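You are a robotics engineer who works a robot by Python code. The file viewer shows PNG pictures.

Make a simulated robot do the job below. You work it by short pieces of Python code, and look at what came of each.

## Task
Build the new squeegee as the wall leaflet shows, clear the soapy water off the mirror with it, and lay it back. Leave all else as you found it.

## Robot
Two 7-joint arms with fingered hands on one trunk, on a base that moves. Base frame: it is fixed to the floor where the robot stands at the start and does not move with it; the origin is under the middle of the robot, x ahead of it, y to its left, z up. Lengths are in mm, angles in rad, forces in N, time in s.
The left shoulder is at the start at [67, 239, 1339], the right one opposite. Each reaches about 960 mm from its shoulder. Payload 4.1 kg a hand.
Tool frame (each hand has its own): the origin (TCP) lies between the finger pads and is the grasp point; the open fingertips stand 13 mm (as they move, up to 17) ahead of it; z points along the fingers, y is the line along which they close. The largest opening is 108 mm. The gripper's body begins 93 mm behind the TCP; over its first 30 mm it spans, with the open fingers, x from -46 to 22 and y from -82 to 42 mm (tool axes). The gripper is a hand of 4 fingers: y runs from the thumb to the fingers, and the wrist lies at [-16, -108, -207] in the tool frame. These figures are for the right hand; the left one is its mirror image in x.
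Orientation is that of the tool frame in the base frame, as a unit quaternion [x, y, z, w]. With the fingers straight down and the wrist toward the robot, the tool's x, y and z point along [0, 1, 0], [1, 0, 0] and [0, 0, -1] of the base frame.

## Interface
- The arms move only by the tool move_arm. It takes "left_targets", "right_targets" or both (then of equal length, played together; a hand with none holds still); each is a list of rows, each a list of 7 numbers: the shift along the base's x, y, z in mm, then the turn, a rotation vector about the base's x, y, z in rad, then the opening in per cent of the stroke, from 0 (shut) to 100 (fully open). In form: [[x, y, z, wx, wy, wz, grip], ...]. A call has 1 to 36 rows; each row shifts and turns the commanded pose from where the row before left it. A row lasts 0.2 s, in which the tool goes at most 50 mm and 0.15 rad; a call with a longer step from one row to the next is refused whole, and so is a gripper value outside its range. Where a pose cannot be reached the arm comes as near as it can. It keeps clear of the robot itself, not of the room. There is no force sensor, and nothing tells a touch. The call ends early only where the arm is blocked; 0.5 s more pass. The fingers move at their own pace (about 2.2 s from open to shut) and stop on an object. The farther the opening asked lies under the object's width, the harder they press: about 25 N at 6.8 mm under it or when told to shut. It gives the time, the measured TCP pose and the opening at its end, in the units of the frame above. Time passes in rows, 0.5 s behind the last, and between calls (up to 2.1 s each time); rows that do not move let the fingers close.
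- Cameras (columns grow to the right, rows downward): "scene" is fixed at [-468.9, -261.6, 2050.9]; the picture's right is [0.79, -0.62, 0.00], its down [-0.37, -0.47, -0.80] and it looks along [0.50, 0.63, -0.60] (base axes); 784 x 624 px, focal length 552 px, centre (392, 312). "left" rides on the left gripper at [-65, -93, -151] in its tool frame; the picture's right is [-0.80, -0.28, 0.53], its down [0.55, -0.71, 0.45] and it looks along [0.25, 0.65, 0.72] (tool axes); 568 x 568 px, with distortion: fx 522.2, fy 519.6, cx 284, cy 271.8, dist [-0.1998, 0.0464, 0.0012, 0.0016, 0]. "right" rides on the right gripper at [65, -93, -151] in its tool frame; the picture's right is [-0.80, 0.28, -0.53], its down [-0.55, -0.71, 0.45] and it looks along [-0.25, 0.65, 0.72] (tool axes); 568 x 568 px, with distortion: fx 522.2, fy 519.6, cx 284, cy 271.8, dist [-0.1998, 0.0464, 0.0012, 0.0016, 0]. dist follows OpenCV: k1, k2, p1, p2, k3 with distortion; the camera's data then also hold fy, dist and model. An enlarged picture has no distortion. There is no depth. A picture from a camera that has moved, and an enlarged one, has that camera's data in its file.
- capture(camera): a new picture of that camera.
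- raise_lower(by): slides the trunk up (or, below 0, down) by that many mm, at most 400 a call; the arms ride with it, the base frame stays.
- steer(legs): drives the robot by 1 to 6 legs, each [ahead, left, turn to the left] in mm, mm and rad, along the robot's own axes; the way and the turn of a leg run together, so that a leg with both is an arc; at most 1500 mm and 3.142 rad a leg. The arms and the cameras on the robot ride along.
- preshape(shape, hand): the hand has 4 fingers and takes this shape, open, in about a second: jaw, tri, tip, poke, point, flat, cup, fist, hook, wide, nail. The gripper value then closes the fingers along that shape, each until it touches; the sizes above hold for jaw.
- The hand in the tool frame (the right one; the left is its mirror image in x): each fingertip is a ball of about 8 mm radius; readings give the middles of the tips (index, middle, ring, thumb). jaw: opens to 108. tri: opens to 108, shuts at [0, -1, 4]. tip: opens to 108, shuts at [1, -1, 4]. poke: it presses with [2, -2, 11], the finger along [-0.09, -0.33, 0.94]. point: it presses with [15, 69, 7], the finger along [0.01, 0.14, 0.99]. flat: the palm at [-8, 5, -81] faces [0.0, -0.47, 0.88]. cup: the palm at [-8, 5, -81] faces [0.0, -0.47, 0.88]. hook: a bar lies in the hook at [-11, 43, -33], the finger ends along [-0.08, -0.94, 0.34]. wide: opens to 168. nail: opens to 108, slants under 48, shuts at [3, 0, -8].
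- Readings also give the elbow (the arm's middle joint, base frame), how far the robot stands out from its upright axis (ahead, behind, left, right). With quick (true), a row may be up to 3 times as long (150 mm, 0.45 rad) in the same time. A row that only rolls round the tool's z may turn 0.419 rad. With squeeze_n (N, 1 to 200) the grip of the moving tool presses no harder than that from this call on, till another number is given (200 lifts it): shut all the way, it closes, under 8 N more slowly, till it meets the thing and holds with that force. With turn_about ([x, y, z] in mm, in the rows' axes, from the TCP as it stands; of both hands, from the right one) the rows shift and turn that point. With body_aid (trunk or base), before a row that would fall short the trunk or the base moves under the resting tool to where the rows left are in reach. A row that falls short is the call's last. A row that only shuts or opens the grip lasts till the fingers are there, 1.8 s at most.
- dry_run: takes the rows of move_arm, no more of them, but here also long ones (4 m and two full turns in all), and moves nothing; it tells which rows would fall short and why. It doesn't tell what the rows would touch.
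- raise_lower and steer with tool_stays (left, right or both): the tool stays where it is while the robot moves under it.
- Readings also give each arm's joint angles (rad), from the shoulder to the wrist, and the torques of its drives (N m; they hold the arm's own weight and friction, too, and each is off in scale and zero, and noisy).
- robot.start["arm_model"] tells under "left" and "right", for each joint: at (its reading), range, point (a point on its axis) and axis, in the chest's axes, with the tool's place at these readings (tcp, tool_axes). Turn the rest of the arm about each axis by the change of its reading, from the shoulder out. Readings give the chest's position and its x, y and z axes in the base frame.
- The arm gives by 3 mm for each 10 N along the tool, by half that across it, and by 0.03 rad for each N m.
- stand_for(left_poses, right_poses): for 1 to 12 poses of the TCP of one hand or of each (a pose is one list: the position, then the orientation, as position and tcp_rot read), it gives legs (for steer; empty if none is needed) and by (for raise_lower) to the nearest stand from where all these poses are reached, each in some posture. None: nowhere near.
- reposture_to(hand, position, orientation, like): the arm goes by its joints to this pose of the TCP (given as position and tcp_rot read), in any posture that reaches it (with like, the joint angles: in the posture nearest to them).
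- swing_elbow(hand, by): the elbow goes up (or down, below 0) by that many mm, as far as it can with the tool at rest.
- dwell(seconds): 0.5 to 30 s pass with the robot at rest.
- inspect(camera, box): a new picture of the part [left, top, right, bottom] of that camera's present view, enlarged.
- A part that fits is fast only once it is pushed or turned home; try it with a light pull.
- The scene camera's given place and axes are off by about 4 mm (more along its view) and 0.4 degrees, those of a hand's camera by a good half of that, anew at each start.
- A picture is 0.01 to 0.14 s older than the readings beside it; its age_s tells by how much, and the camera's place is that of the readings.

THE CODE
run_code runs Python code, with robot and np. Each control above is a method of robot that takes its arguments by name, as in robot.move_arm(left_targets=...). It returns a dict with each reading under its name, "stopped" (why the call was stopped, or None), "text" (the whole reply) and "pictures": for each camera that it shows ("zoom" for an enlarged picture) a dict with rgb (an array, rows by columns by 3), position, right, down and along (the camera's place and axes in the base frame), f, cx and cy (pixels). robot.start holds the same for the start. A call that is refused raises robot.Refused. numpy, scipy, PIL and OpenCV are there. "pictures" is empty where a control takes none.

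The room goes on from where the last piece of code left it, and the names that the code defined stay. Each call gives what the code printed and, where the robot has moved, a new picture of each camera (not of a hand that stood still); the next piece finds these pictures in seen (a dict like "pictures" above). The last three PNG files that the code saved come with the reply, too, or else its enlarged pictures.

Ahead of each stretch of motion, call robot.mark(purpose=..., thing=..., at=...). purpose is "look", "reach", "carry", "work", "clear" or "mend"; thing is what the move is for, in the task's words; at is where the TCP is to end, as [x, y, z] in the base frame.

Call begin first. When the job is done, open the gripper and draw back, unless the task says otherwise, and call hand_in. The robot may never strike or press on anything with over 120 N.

Request:
begin()

```text
The code runs in /workdir/runs/start0.
clock: 0.0
left_position: [444.1, 509.5, 1386.0]
left_tcp_rot: [0.707, 0.708, -0.001, -0.001]
left_finger_gap: 107.5
left_shape: jaw
left_fingertips: [[-8.9, 60.8, 5.1], [10.0, 61.4, 3.8], [27.9, 62.4, -0.4], [8.1, -60.9, 2.1]]
left_joint angles: [-0.152, 1.635, 0.876, 2.129, 1.677, -1.602, 0.574]
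left_joint torques: [6.45, 15.34, 8.94, -1.25, -1.65, 1.13, 0.17]
left_elbow: [75.5, 620.5, 1389.2]
right_position: [559.8, 54.9, 1418.3]
right_tcp_rot: [0.707, 0.708, 0.0, -0.001]
right_finger_gap: 107.8
right_shape: jaw
right_fingertips: [[8.7, 61.0, 3.7], [-10.0, 61.1, 4.1], [-27.7, 61.6, -0.4], [-6.2, -60.4, 1.8]]
right_joint angles: [2.224, 0.726, -1.485, 1.524, -1.48, 1.436, -1.862]
right_joint torques: [20.15, 7.75, 7.39, -5.48, -0.13, -0.26, 0.07]
right_elbow: [371.3, -287.5, 1622.3]
trunk travel left (down, up): [-845.0, 95.0]
robot x, y, heading: [0.7, 0.4, -0.002]
stands out: [642.0, 289.0, 696.0, 353.0]
chest position: [5.3, 3.1, 1337.8]
chest axes: [[1.0, 0.0, -0.003], [0.0, 1.0, -0.0021], [0.003, 0.0021, 1.0]]
at 0 s; pictures: scene, right, left
```

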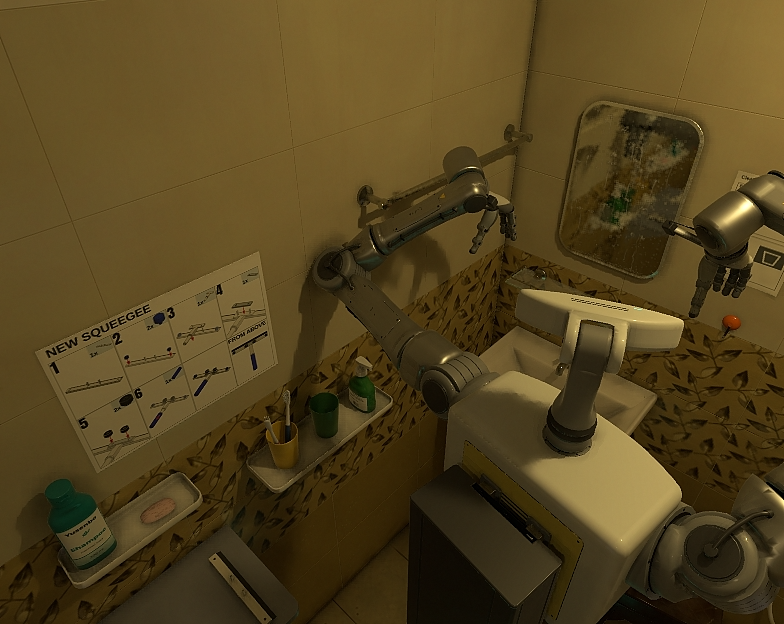

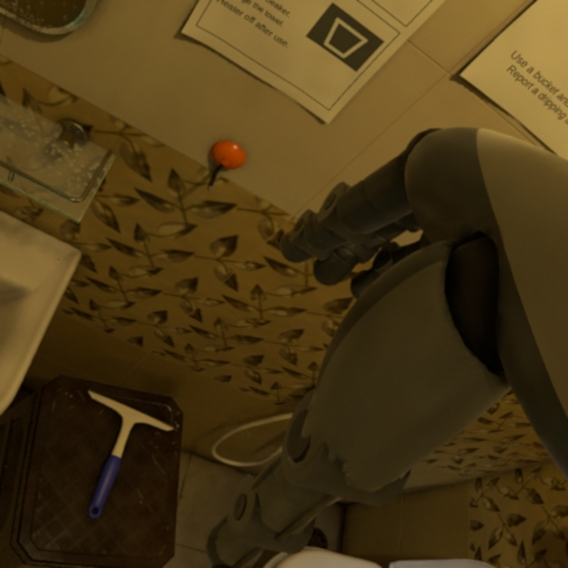

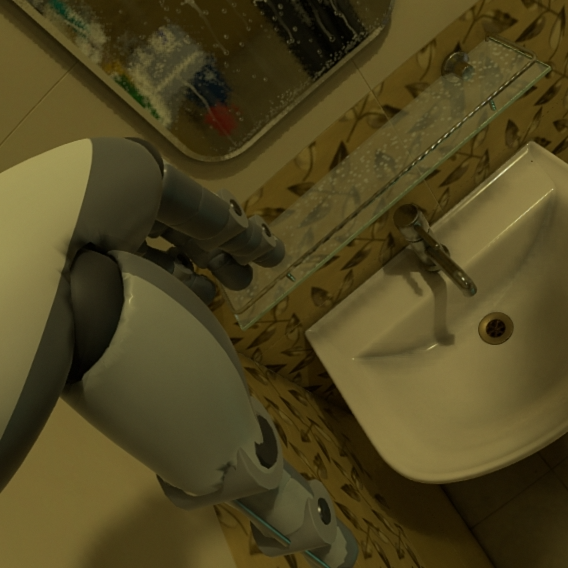

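```python
from PIL import Image
import cv2
print(robot.start.keys())
print(robot.start['arm_model'])
r=robot.inspect(camera='scene',box=[25,240,285,480])
print(r['text'])
z=r['pictures']['zoom']; print(z['rgb'].shape, z.keys())
r=robot.inspect(camera='scene',box=[100,500,320,624])
```

```text
dict_keys(['stopped', 'text', 'clock', 'left_position', 'left_tcp_rot', 'left_finger_gap', 'left_shape', 'left_fingertips', 'left_joint angles', 'left_joint torques', 'left_elbow', 'right_position', 'right_tcp_rot', 'right_finger_gap', 'right_shape', 'right_fingertips', 'right_joint angles', 'right_joint torques', 'right_elbow', 'trunk travel left (down, up)', 'robot x, y, heading', 'stands out', 'chest position', 'chest axes', 'pictures', 'arm_model'])
{'left': {'at': [-0.15167, 1.63502, 0.87703, 2.12948, 1.67691, -1.60134, 0.57456], 'range': [[-1.15192, 2.96706], [-0.40143, 2.56563], [-2.56563, 2.56563], [0.03491, 2.51327], [-2.86234, 2.86234], [-2.00713, 2.00713], [-3.00197, 3.00197]], 'point': [[65.9, 162.8, 0.8], [62.7, 236.4, 1.2], [58.6, 350.9, 9.1], [72.5, 617.5, 48.7], [152.5, 586.2, 117.8], [326.4, 518.4, 258.6], [359.7, 518.6, 214.8]], 'axis': [[0.0009, -0.9547, -0.2975], [0.989, 0.045, -0.1413], [0.0355, -0.997, -0.0688], [0.6683, 0.0749, -0.7402], [-0.6489, 0.5452, -0.5307], [-0.4326, -0.8382, -0.3322], [-0.6058, -0.0027, 0.7956]], 'slides': [False, False, False, False, False, False, False], 'tcp': [435.7, 502.9, 52.1], 'tool_axes': [[0.0002, 1.0, 0.0035], [1.0, -0.0002, 0.005], [0.005, 0.0035, -1.0]]}, 'right': {'at': [2.22425, 0.72693, -1.48458, 1.52385, -1.47986, 1.4371, -1.86279], 'range': [[-1.15192, 2.96706], [-0.40143, 2.56563], [-2.56563, 2.56563], [0.03491, 2.51327], [-2.86234, 2.86234], [-2.00713, 2.00713], [-3.00197, 3.00197]], 'point': [[66.0, -168.5, 0.1],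 [83.1, -231.8, 33.5], [165.9, -258.6, 108.4], [367.7, -290.9, 284.7], [422.6, -199.4, 312.6], [442.2, 32.5, 290.6], [475.5, 32.6, 246.9]], 'axis': [[-0.0009, -0.956, 0.2935], [0.6103, -0.233, -0.7571], [0.7207, -0.2333, 0.6527], [-0.6363, 0.1509, 0.7565], [0.3085, 0.9486, 0.0703], [-0.7619, 0.2907, -0.5788], [0.6055, 0.0025, -0.7959]], 'slides': [False, False, False, False, False, False, False], 'tcp': [551.4, 49.4, 84.2], 'tool_axes': [[0.0008, 1.0, 0.0038], [1.0, -0.0009, 0.0046], [0.0046, 0.0038, -1.0]]}}
2.60 times; it has an f, cx and cy of its own
(624, 784, 3) dict_keys(['position', 'right', 'down', 'along', 'f', 'cx', 'cy', 'age_s', 'rgb'])
at 0 s; pictures: 002_zoom.png, 003_zoom.png
```

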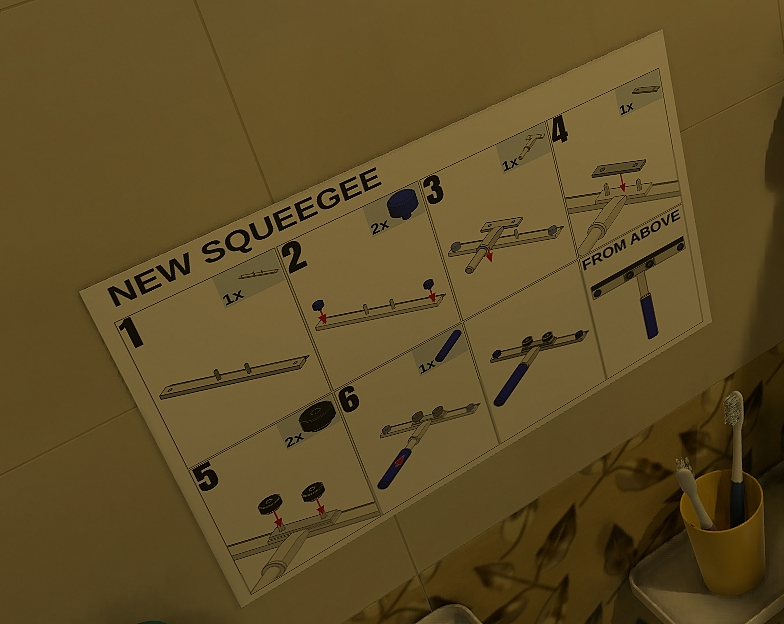

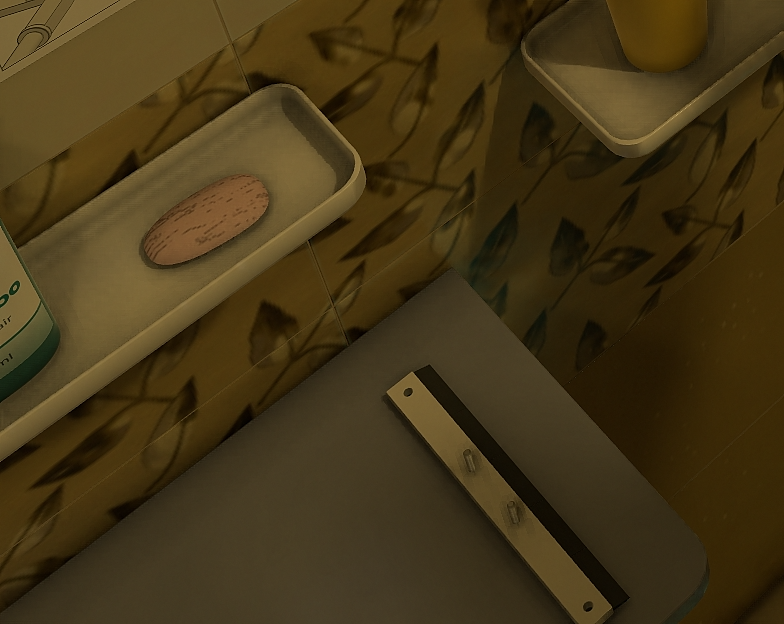

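```python
def bright(im,g=0.6,k=1.0):
    a=im.astype(np.float32)/255
    m=a.reshape(-1,3).mean(0)
    a=a*(m.mean()/m)**0.8
    a=a/np.percentile(a,99.5)*k
    return (np.clip(a,0,1)**g*255).astype(np.uint8)
def zoom(cam,box,name=None,g=0.7):
    r=robot.inspect(camera=cam,box=box); z=r['pictures']['zoom']
    if name: Image.fromarray(bright(z['rgb'],g)).save(name)
    return z
z1=zoom('scene',[55,310,185,414],'a.png')
z2=zoom('scene',[160,255,290,359],'b.png')
z3=zoom('scene',[80,370,210,474],'c.png')
```

```text
at 0 s; pictures: a.png, b.png, c.png
```

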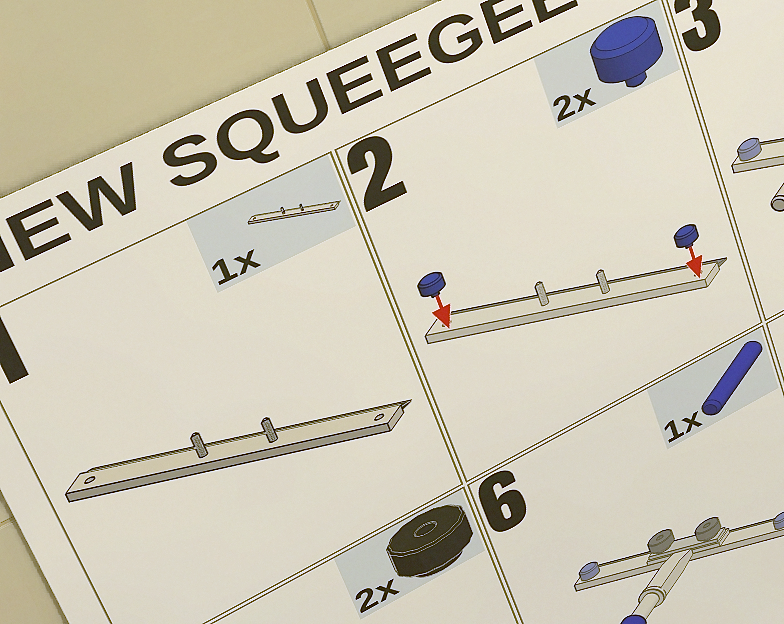

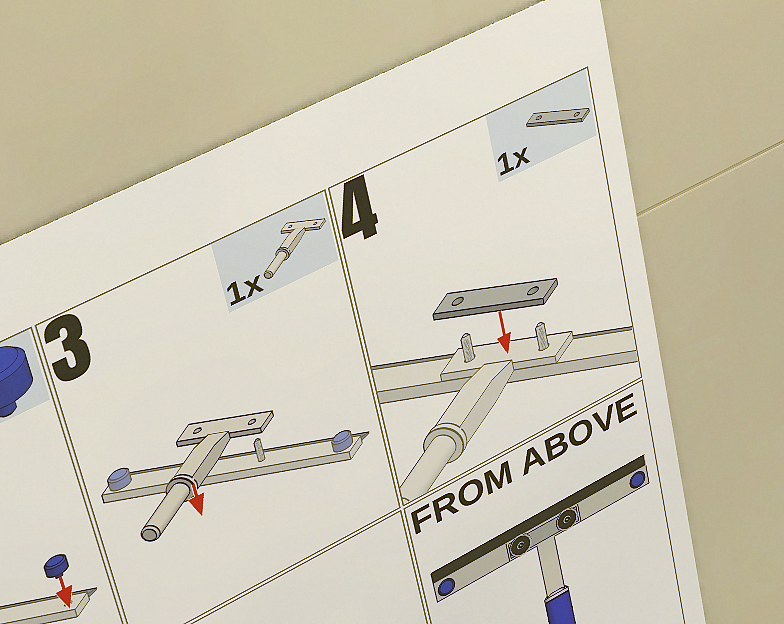

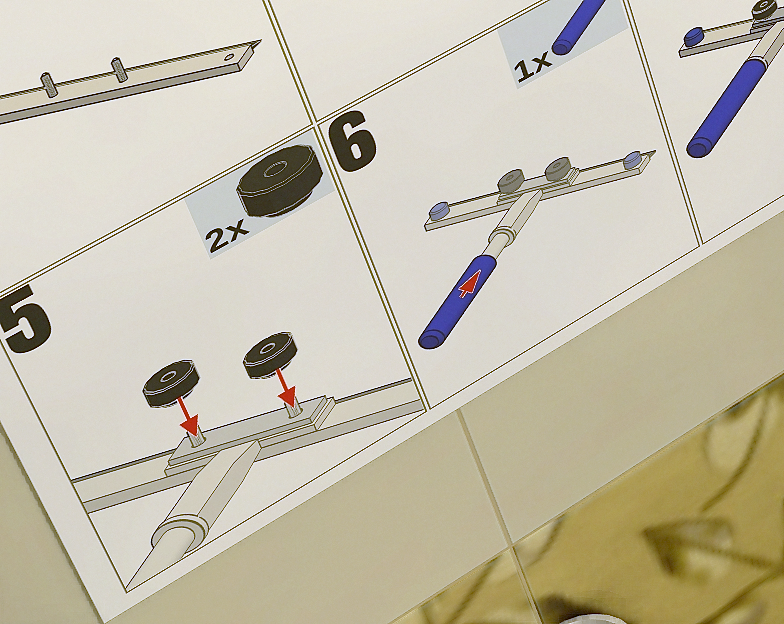

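```python
z1=zoom('scene',[165,305,295,409],'a.png')
z2=zoom('scene',[510,85,770,292],'b.png')
z3=zoom('right',[150,0,568,200],'c.png')
```

```text
at 0 s; pictures: a.png, b.png, c.png
```

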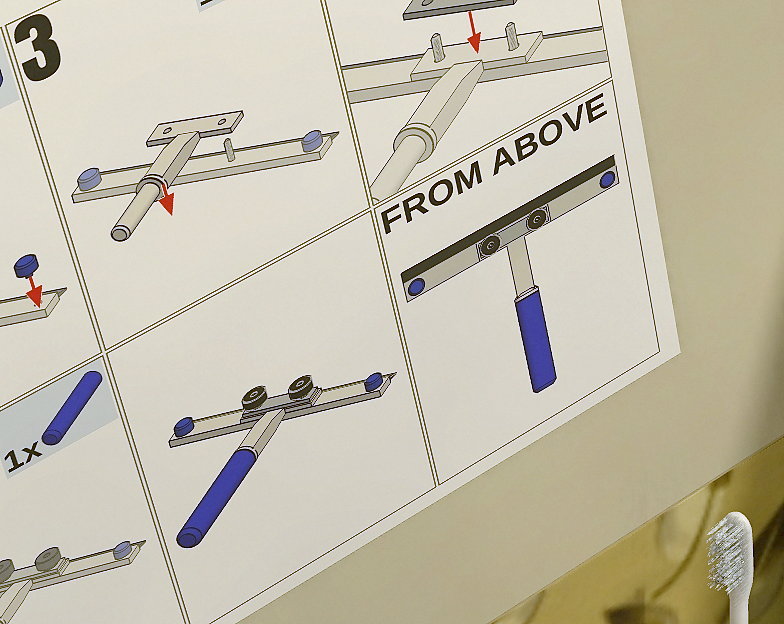

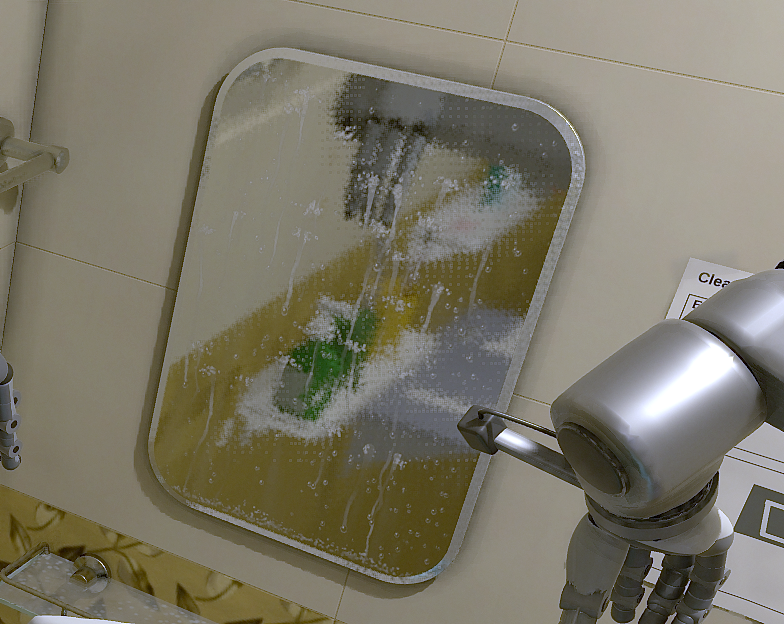

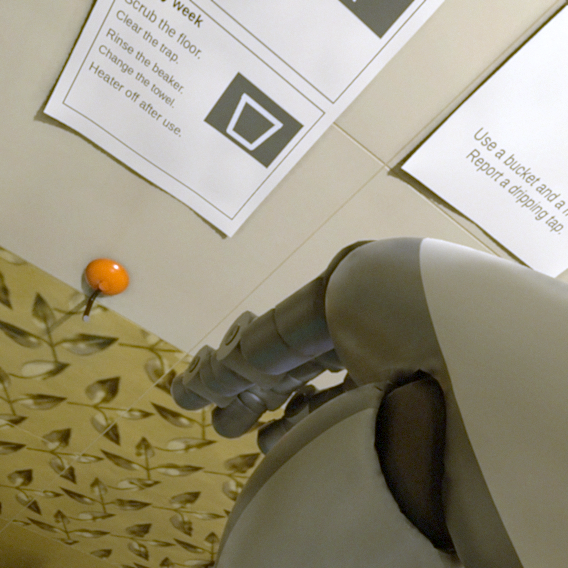

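```python
from scipy.spatial.transform import Rotation as Rot
np.set_printoptions(precision=1,suppress=True,linewidth=160)
def ray(p,u,v):
    if 'dist' in p and p.get('dist') is not None:
        K=np.array([[p['f'],0,p['cx']],[0,p.get('fy',p['f']),p['cy']],[0,0,1.]])
        xy=cv2.undistortPointsIter(np.array([[[u,v]]],float),K,np.array(p['dist'],float),None,None,(cv2.TERM_CRITERIA_COUNT|cv2.TERM_CRITERIA_EPS,50,1e-9))[0,0]
    else:
        xy=((u-p['cx'])/p['f'],(v-p['cy'])/p['f'])
    d=np.array(p['along'])+xy[0]*np.array(p['right'])+xy[1]*np.array(p['down'])
    return np.array(p['position'],float),d/np.linalg.norm(d)
def hit(p,u,v,ax,val):
    o,d=ray(p,u,v); return o+d*(val-o[ax])/d[ax]
def tri(*obs):
    A=np.zeros((3,3));b=np.zeros(3);rs=[]
    for p,u,v in obs:
        o,d=ray(p,u,v);M=np.eye(3)-np.outer(d,d);A+=M;b+=M@o;rs.append((o,M))
    X=np.linalg.solve(A,b)
    return X,np.array([np.linalg.norm(M@(X-o)) for o,M in rs])
def proj(p,X):
    X=np.atleast_2d(np.array(X,float))-np.array(p['position'])
    c=np.stack([X@np.array(p['right']),X@np.array(p['down']),X@np.array(p['along'])],1)
    if 'dist' in p and p.get('dist') is not None:
        K=np.array([[p['f'],0,p['cx']],[0,p.get('fy',p['f']),p['cy']],[0,0,1.]])
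        return cv2.projectPoints(c,np.zeros(3),np.zeros(3),K,np.array(p['dist'],float))[0][:,0].squeeze()
    return np.stack([p['cx']+p['f']*c[:,0]/c[:,2],p['cy']+p['f']*c[:,1]/c[:,2]],1).squeeze()
P0=robot.start['pictures']
for k,p in P0.items(): print(k,{a:b for a,b in p.items() if a!='rgb'})
S,Lc,Rc=P0['scene'],P0['left'],P0['right']
print('knob',tri((S,732,322),(Rc,228,154)))
print('sink corner R',tri((S,656,396),(Rc,80,252),(Lc,531,143)))
print('sink corner L',tri((S,518,327),(Lc,306,331)))
Image.fromarray(bright(S['rgb'])).resize((1568,1248),Image.LANCZOS).save('a.png')
Image.fromarray(bright(Lc['rgb'])).resize((1136,1136),Image.LANCZOS).save('b.png')
Image.fromarray(bright(Rc['rgb'])).resize((1136,1136),Image.LANCZOS).save('c.png')
```

```text
scene {'position': array([-468.9, -261.6, 2050.9]), 'right': array([ 0.8, -0.6,  0. ]), 'down': array([-0.4, -0.5, -0.8]), 'along': array([ 0.5,  0.6, -0.6]), 'f': 551.9, 'cx': 392.0, 'cy': 312.0, 'age_s': 0.064}
right {'position': array([ 467.1,  119.6, 1571. ]), 'right': array([ 0.3, -0.8,  0.5]), 'down': array([-0.7, -0.5, -0.4]), 'along': array([ 0.6, -0.2, -0.7]), 'f': 522.2, 'cx': 284.0, 'cy': 271.8, 'fy': 519.6, 'dist': array([-0.2,  0. ,  0. ,  0. ,  0. ]), 'model': 'radial', 'age_s': 0.024}
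left {'position': array([ 350.8,  443.3, 1536.5]), 'right': array([-0.3, -0.8, -0.5]), 'down': array([-0.7,  0.5, -0.4]), 'along': array([ 0.6,  0.2, -0.7]), 'f': 522.2, 'cx': 284.0, 'cy': 271.8, 'fy': 519.6, 'dist': array([-0.2,  0. ,  0. ,  0. ,  0. ]), 'model': 'radial', 'age_s': 0.041}
knob (array([ 963.6,   94.7, 1146.8]), array([4.2, 4.2]))
sink corner R (array([934.3, 194.7, 810.5]), array([4.8, 4.1, 2.1]))
sink corner L (array([868.5, 698.2, 804.7]), array([3.1, 3.1]))
at 0 s; pictures: a.png, b.png, c.png
```

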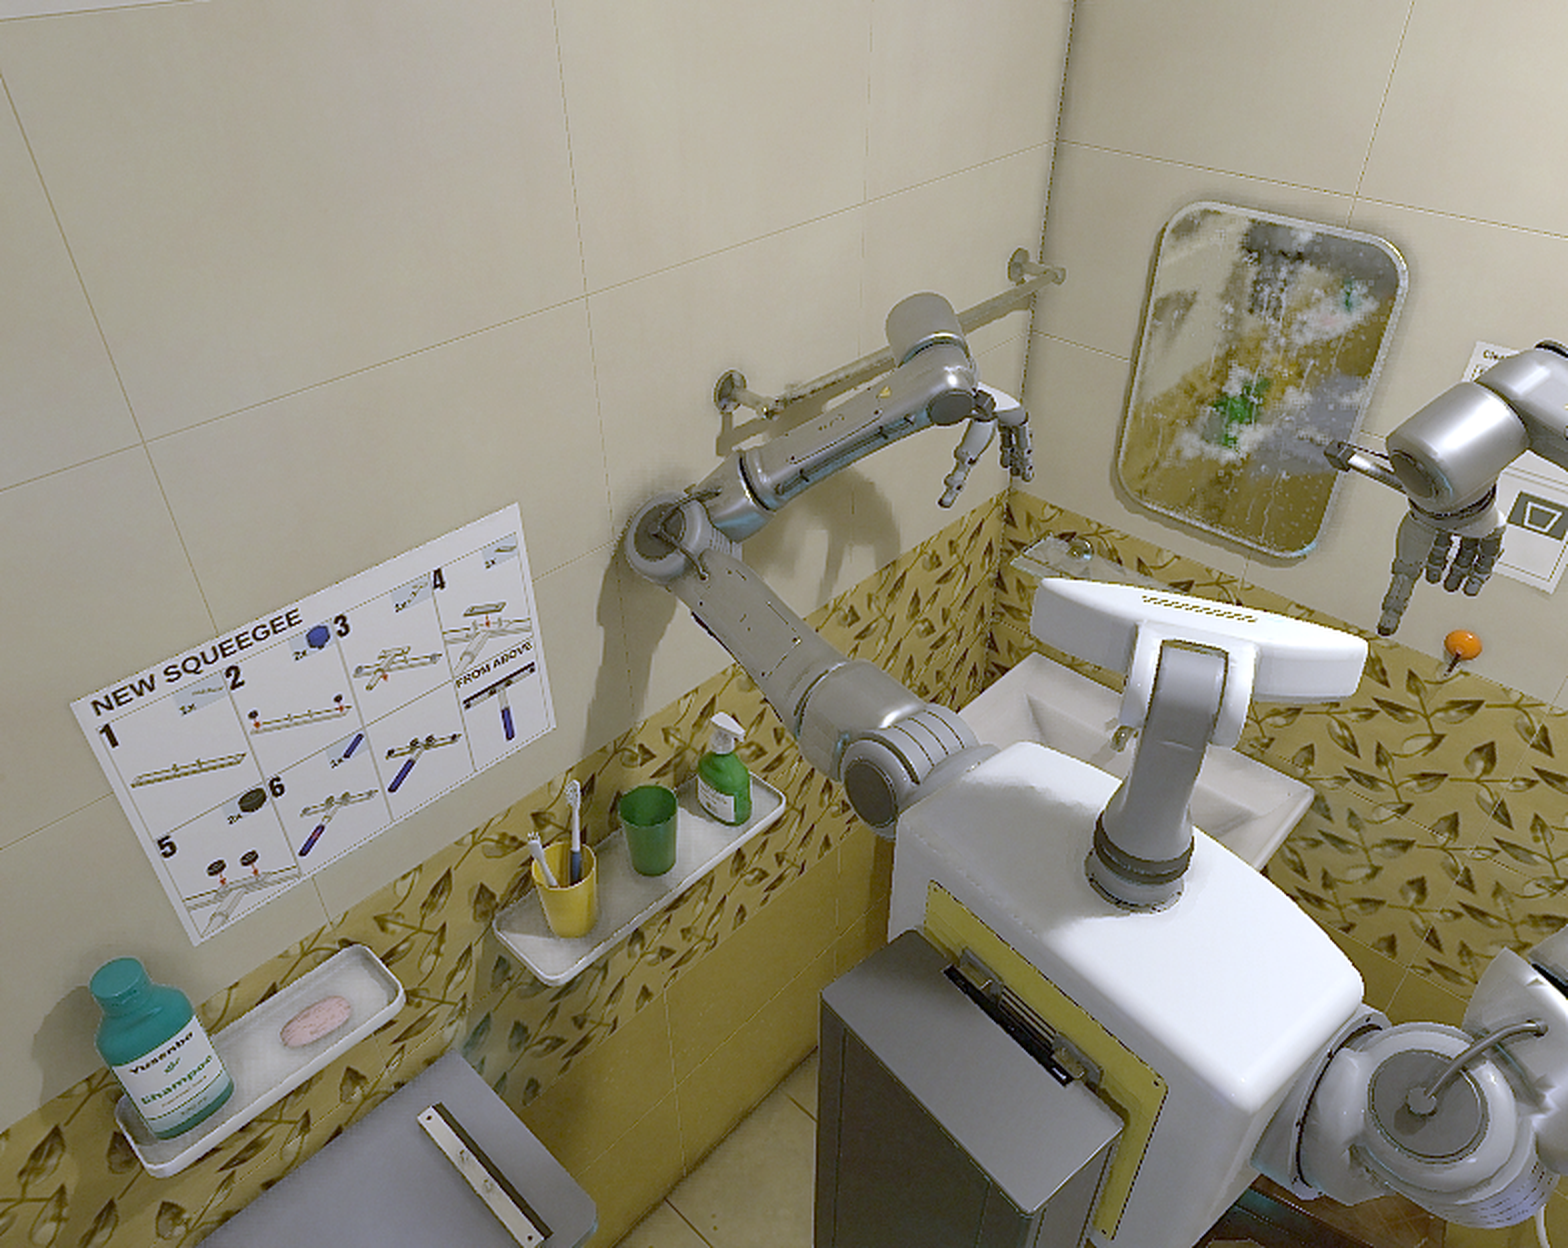

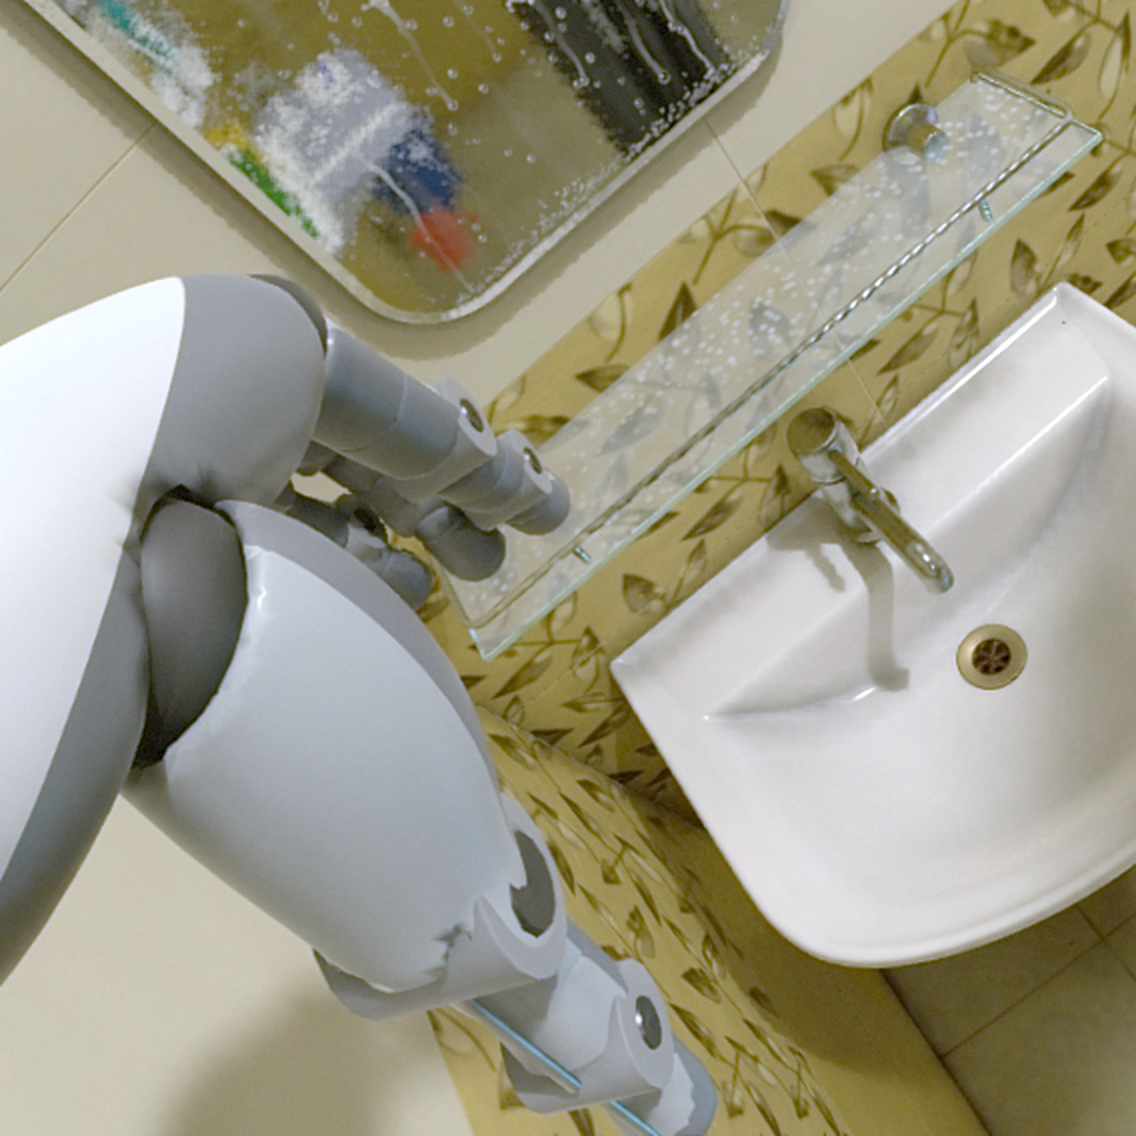

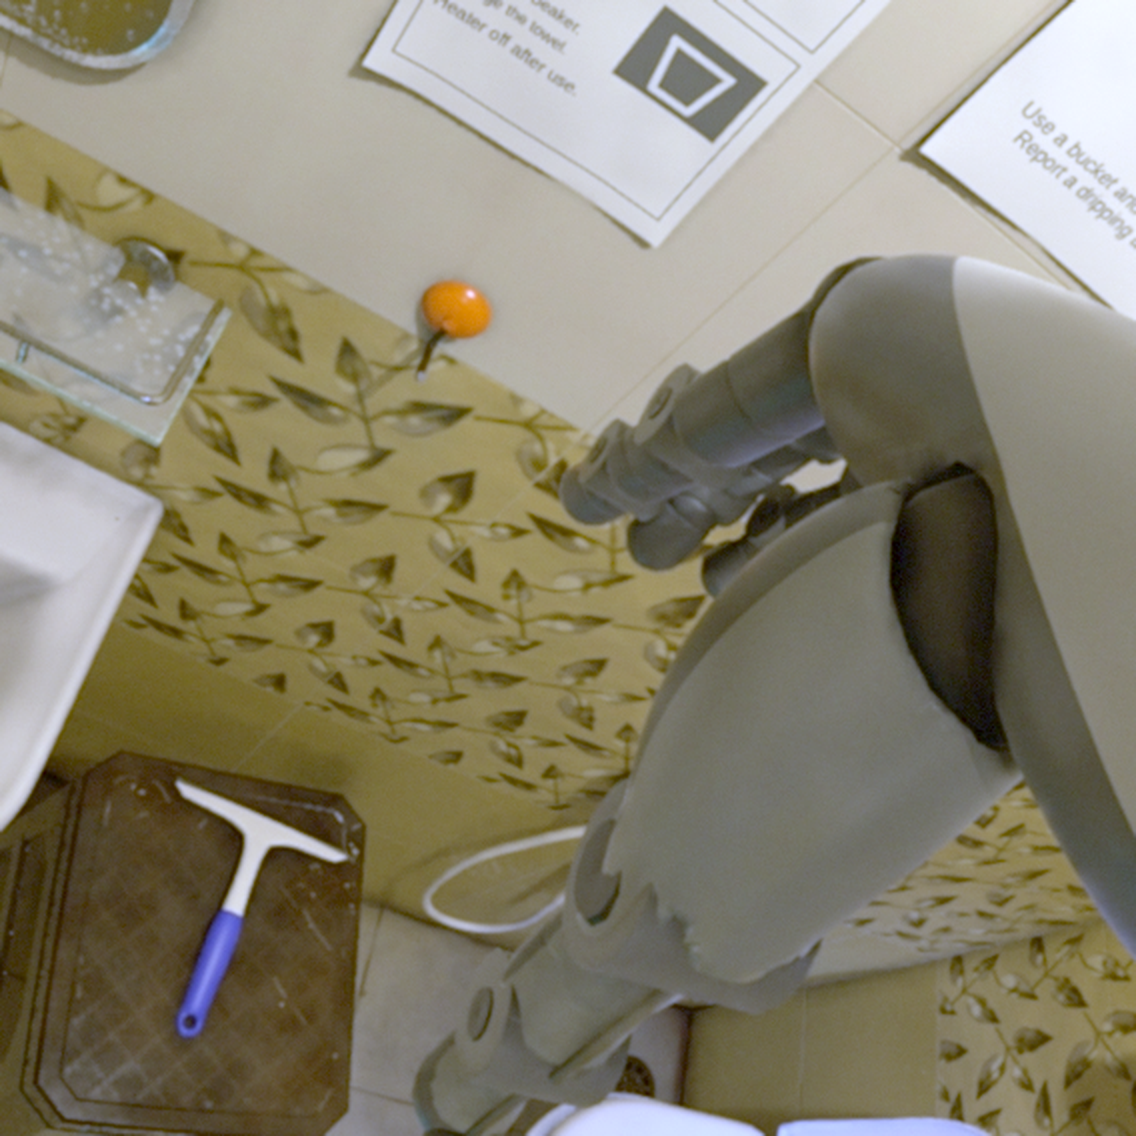

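```python
np.set_printoptions(precision=3,suppress=True,linewidth=160)
for k,p in P0.items(): print(k,p['position'],p['right'],p['down'],p['along'])
# horizontal line on wall gives direction
def hdir(p,a,b):
    o,d1=ray(p,*a);o,d2=ray(p,*b);n=np.cross(d1,d2);h=np.cross(n,[0,0,1]);h/=np.linalg.norm(h);return h,np.degrees(np.arctan2(h[1],h[0]))
h=lambda a,b:hdir(S,np.array(a)/2,np.array(b)/2)
print(h((147,441),(1055,141)))
print(h((0,1137),(1010,487)))
print(h((1057,141),(1568,236)))
print(h((1012,487),(1568,712)))
z1=zoom('scene',[480,200,640,327],'a.png')
z2=zoom('scene',[180,510,320,624],'b.png')
z3=zoom('left',[60,0,260,200],'c.png')
```

```text
scene [-468.9 -261.6 2050.9] [ 0.785 -0.619  0.   ] [-0.37  -0.469 -0.802] [ 0.496  0.63  -0.597]
right [ 467.1  119.6 1571. ] [ 0.284 -0.798  0.532] [-0.706 -0.549 -0.447] [ 0.649 -0.249 -0.719]
left [ 350.8  443.3 1536.5] [-0.283 -0.798 -0.532] [-0.706  0.549 -0.448] [ 0.65   0.249 -0.718]
(array([-0.989, -0.147,  0.   ]), np.float64(-171.5220887510513))
(array([-0.989, -0.15 ,  0.   ]), np.float64(-171.3882622135568))
(array([-0.176,  0.984,  0.   ]), np.float64(100.12943057440508))
(array([-0.148,  0.989,  0.   ]), np.float64(98.5272300518233))
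at 0 s; pictures: a.png, b.png, c.png
```

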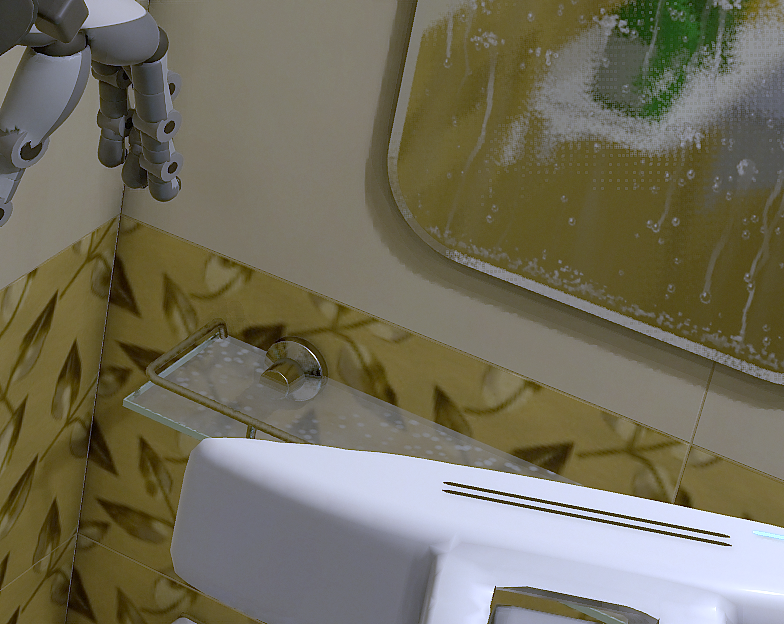

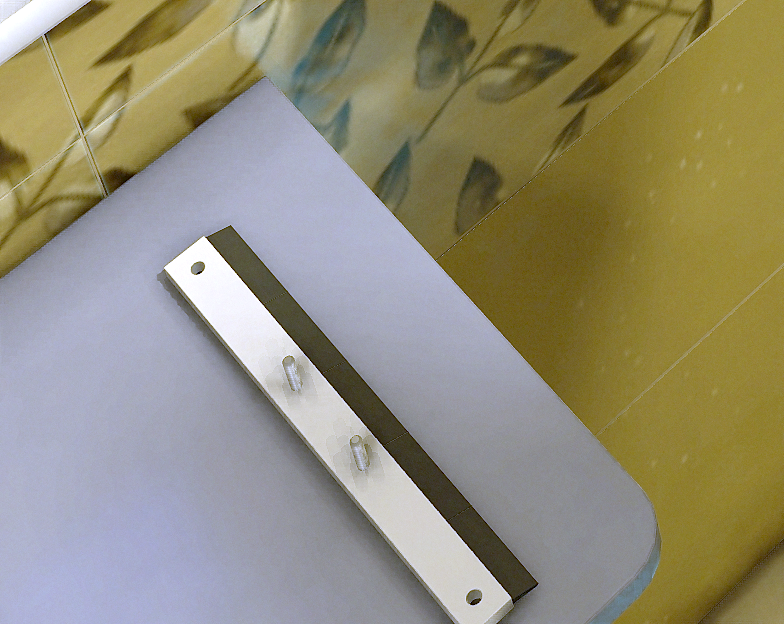

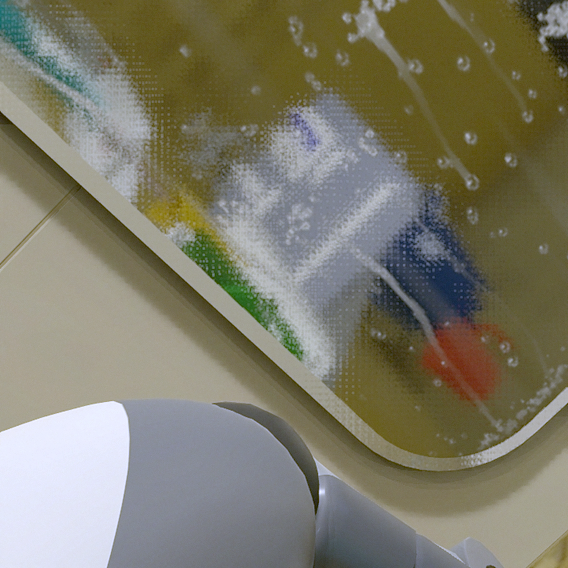

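```python
np.set_printoptions(precision=1,suppress=True,linewidth=160)
TH=np.radians(8.5)
RM=Rot.from_rotvec([0,0,TH]).as_matrix()  # room->base
toR=lambda X:np.array(X)@RM
toB=lambda X:np.array(X)@RM.T
def hitR(p,u,v,ax,val):
    o,d=ray(p,u,v);o=toR(o);d=toR(d);return o+d*(val-o[ax])/d[ax]
# tile line / band top intersection
X,e=tri((z1,692,443),(Lc,746/2,181/2));print('tile x band',toR(X),e)
X,e=tri((S,1553/2,592/2),(Rc,655/2,246/2));print('notice corner',toR(X),e)
X,e=tri((z1,124,403),(Lc,487/2,659/2));print('shelf FL',toR(X),e)
X,e=tri((Rc,160/2,445/2),(Lc,1101/2,137/2));print('shelf FR',toR(X),e)
X,e=tri((Rc,229/2,311/2),(Lc,975/2,73/2));print('shelf BR',toR(X),e)
for W in (970,980,990):
    c=hitR(z1,122,214,0,W);print('corner',W,c)
```

```text
tile x band [ 956.9  245.9 1115.3] [3.6 3.6]
notice corner [ 965.8 -114.4 1262.8] [3.4 3.4]
shelf FL [ 836.2  569.  1058.9] [2.6 2.6]
shelf FR [ 832.1   70.7 1059.7] [0.9 0.9]
shelf BR [ 942.    73.8 1067.6] [0.7 0.7]
corner 970 [ 970.   664.9 1109.6]
corner 980 [ 980.   670.7 1103.2]
corner 990 [ 990.   676.5 1096.8]
at 0 s; pictures: none, as the robot has not moved
```

```python
c=hitR(z1,122,214,0,960);print(c);WL=c[1]
t=hitR(z2,265,75,1,WL);print('top corner',t)
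for H in (t[2],t[2]+20):
  for n,(u,v) in dict(corner=(265,75),front=(655,520),front2=(590,620),hole1=(197,267),hole2=(474,596),stud1=(294,388),stud2=(361,468),lip1=(231,226),lip2=(538,584),back=(164,269)).items():
    print(n,hitR(z2,u,v,2,H))
for n,(u,v) in dict(shelfA_r=(355,945),shelfA_l=(115,1110),shelfB_l=(495,915),leafBL=(195,945),leafTR=(517,504),rail1=(730,390),rail2=(1020,265),floor=(760,1110)).items():
    print(n,hitR(S,u/2,v/2,1,WL))
for n,(u,v) in dict(tl=(1170,200),tr=(1415,250),bl=(1112,490),br=(1310,570)).items():
    print(n,hitR(S,u/2,v/2,0,940))
print('stool',[hitR(Rc,u/2,v/2,2,400) for u,v in [(120,755),(360,810),(340,1130),(30,1110)]])
print('sink front',[hitR(Lc,u/2,v/2,2,810) for u,v in [(860,965),(1130,865),(780,920)]])
print('right corner',hitR(Rc,690/2,1010/2,2,0), 'wc',hitR(Rc,610/2,1095/2,2,400))
```

```text
[ 960.   659.1 1116. ]
top corner [-207.6  659.1  794.1]
corner [-207.6  659.1  794.1]
front [-211.6  371.5  794.1]
front2 [-253.9  359.9  794.1]
hole1 [-279.9  601.2  794.1]
hole2 [-279.9  400.9  794.1]
stud1 [-281.3  524.9  794.1]
stud2 [-281.4  476.3  794.1]
lip1 [-259.3  606.8  794.1]
lip2 [-259.6  386.   794.1]
back [-290.3  610.9  794.1]
corner [-212.3  645.6  814.1]
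front [-216.3  362.6  814.1]
front2 [-257.8  351.2  814.1]
hole1 [-283.5  588.6  814.1]
hole2 [-283.5  391.5  814.1]
stud1 [-284.8  513.5  814.1]
stud2 [-284.9  465.7  814.1]
lip1 [-263.1  594.1  814.1]
lip2 [-263.5  376.8  814.1]
back [-293.6  598.1  814.1]
shelfA_r [-274.9  659.1 1063.9]
shelfA_l [-526.1  659.1 1056.7]
shelfB_l [-113.3  659.1  966.4]
leafBL [-407.1  659.1 1191. ]
leafTR [  10.5  659.1 1489.3]
rail1 [ 309.1  659.1 1511.8]
rail2 [ 901.4  659.1 1509.7]
floor [329.2 659.1 -40.8]
tl [ 940.   468.9 1630.3]
tr [ 940.   160.  1633.2]
bl [ 940.   467.9 1193.4]
br [ 940.   155.3 1187.5]
stool [array([885.4, -18.7, 400. ]), array([ 935.6, -307.6,  400. ]), array([ 574.5, -383.4,  400. ]), array([503.4, -63.3, 400. ])]
sink front [array([617.2, 527.2, 810. ]), array([561., 344., 810.]), array([678.1, 558.1, 810. ])]
right corner [  951.8 -1131.      0. ] wc [ 693.8 -721.6  400. ]
at 0 s; pictures: none, as the robot has not moved
```

```python
def mhit(p,u,v,ax,val,MX=940):
    o,d=ray(p,u,v);o=toR(o);d=toR(d);q=o+d*(MX-o[0])/d[0];d[0]*=-1
    return q+d*(val-q[ax])/d[ax]
for n,(u,v) in dict(rail_a=(298,280),rail_b=(395,187),grip=(305,128),far=(325,92),frontc=(430,195),backc=(300,335)).items(): print(n,mhit(z3,u,v,2,800))
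for n,(u,v) in dict(blue=(430,270),red=(462,365)).items(): print(n,[mhit(z3,u,v,2,h) for h in (0,100,200,300)])
za=zoom('scene',[280,540,420,624],'a.png')
zb=zoom('scene',[270,220,400,324],'b.png')
zc=zoom('left',[200,0,400,120],'c.png')
AM=robot.start['arm_model']
def fk(side,q,full=False):
    m=AM[side];R=np.eye(3);t=np.zeros(3);pts=[];axs=[]
    for i in range(7):
        a=np.array(m['axis'][i]);a=a/np.linalg.norm(a);p=np.array(m['point'][i])
        pts.append(R@p+t);axs.append(R@a)
        Ri=Rot.from_rotvec(a*(q[i]-m['at'][i])).as_matrix()
        t=R@(p-Ri@p)+t;R=R@Ri
    T=R@np.array(m['tcp'])+t;A=R@np.array(m['tool_axes']).T
    return (T,A,np.array(pts),np.array(axs)) if full else (T,A)
print(fk('left',robot.start['left_joint angles'],True))
print([m for m in dir(robot) if not m.startswith('_')])
```

```text
rail_a [-286.6  565.4  800. ]
rail_b [-280.   384.2  800. ]
grip [-665.6  428.9  800. ]
far [-712.9  369.4  800. ]
frontc [-187.8  357.2  800. ]
backc [-161.4  601.7  800. ]
blue [array([-1676.5,   452. ,     0. ]), array([-1471.8,   447.8,   100. ]), array([-1267.2,   443.5,   200. ]), array([-1062.6,   439.3,   300. ])]
red [array([-1229.6,   533. ,     0. ]), array([-1054. ,   523.5,   100. ]), array([-878.5,  513.9,  200. ]), array([-703. ,  504.4,  300. ])]
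(array([435.6, 503.2,  51.6]), array([[-0.,  1.,  0.],
       [ 1.,  0.,  0.],
       [ 0.,  0., -1.]]), array([[ 65.9, 162.8,   0.8],
       [ 62.7, 236.4,   1.2],
       [ 58.6, 350.9,   9.1],
       [ 72.5, 617.5,  48.7],
       [152.6, 586.3, 117.7],
       [326.7, 518.6, 258.3],
       [359.9, 518.8, 214.4]]), array([[ 0. , -1. , -0.3],
       [ 1. ,  0. , -0.1],
       [ 0. , -1. , -0.1],
       [ 0.7,  0.1, -0.7],
       [-0.6,  0.5, -0.5],
       [-0.4, -0.8, -0.3],
       [-0.6, -0. ,  0.8]]))
['Refused', 'start']
at 0 s; pictures: a.png, b.png, c.png
```

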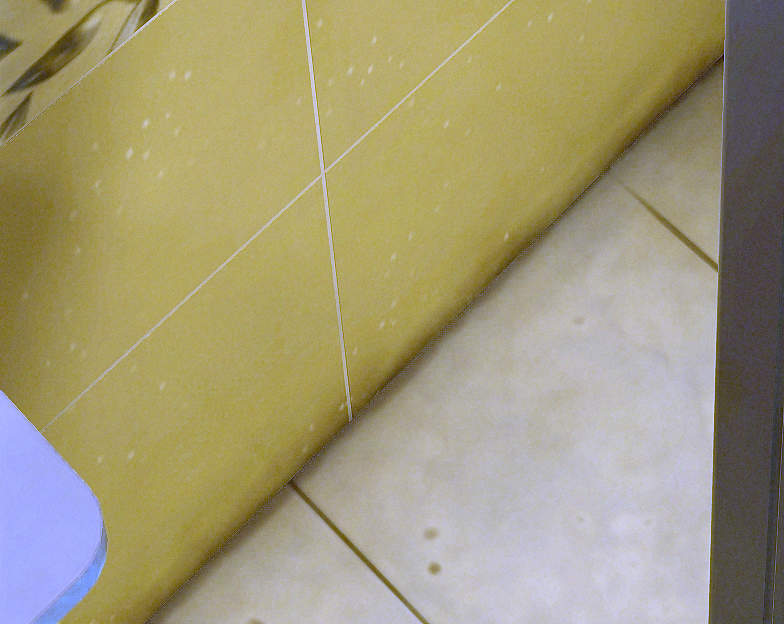

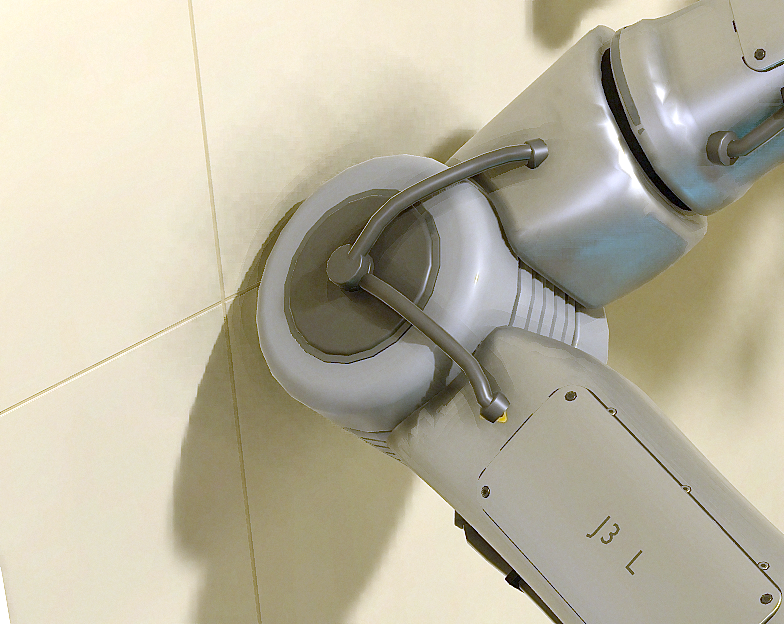

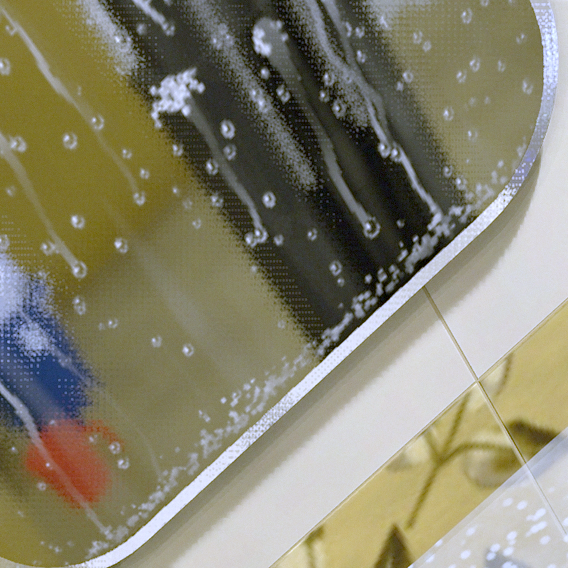

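```python
print('floor line',hitR(za,350,420,2,0),hitR(za,722,58,2,0),hitR(za,150,620,2,0))
print('back wall floor',mhit(zc,150,215,2,0),mhit(zc,100,280,2,0),mhit(zc,200,180,2,0))
print('robot',toR([75.5,620.5,1389]))
print(robot.stand_for(left_poses=[list(toB([-450,500,850]))+list((Rot.from_rotvec([0,0,TH+np.pi/2])*Rot.from_quat([.707,.707,0,0])).as_quat())],right_poses=[list(toB([-280,500,850]))+list((Rot.from_rotvec([0,0,TH+np.pi/2])*Rot.from_quat([.707,.707,0,0])).as_quat())]))
za=zoom('right',[0,350,220,568],'a.png')
zb=zoom('right',[200,400,568,568],'b.png')
zc=zoom('scene',[590,520,784,624],'c.png')
```

```text
floor line [125.9 655.2   0. ] [494.  652.8   0. ] [-46.8 653.8   0. ]
back wall floor [-1809.6    18.2     0. ] [-1749.2   206.9     0. ] [-1759.3  -115.5     0. ]
robot [ 166.4  602.5 1389. ]
{'stopped': None, 'text': 'legs: [[-75.0, 150.0, 0.0]]\nby: -100.0', 'legs': [[-75.0, 150.0, 0.0]], 'by': -100.0, 'pictures': {}}
at 0 s; pictures: scene, a.png, b.png, c.png
```

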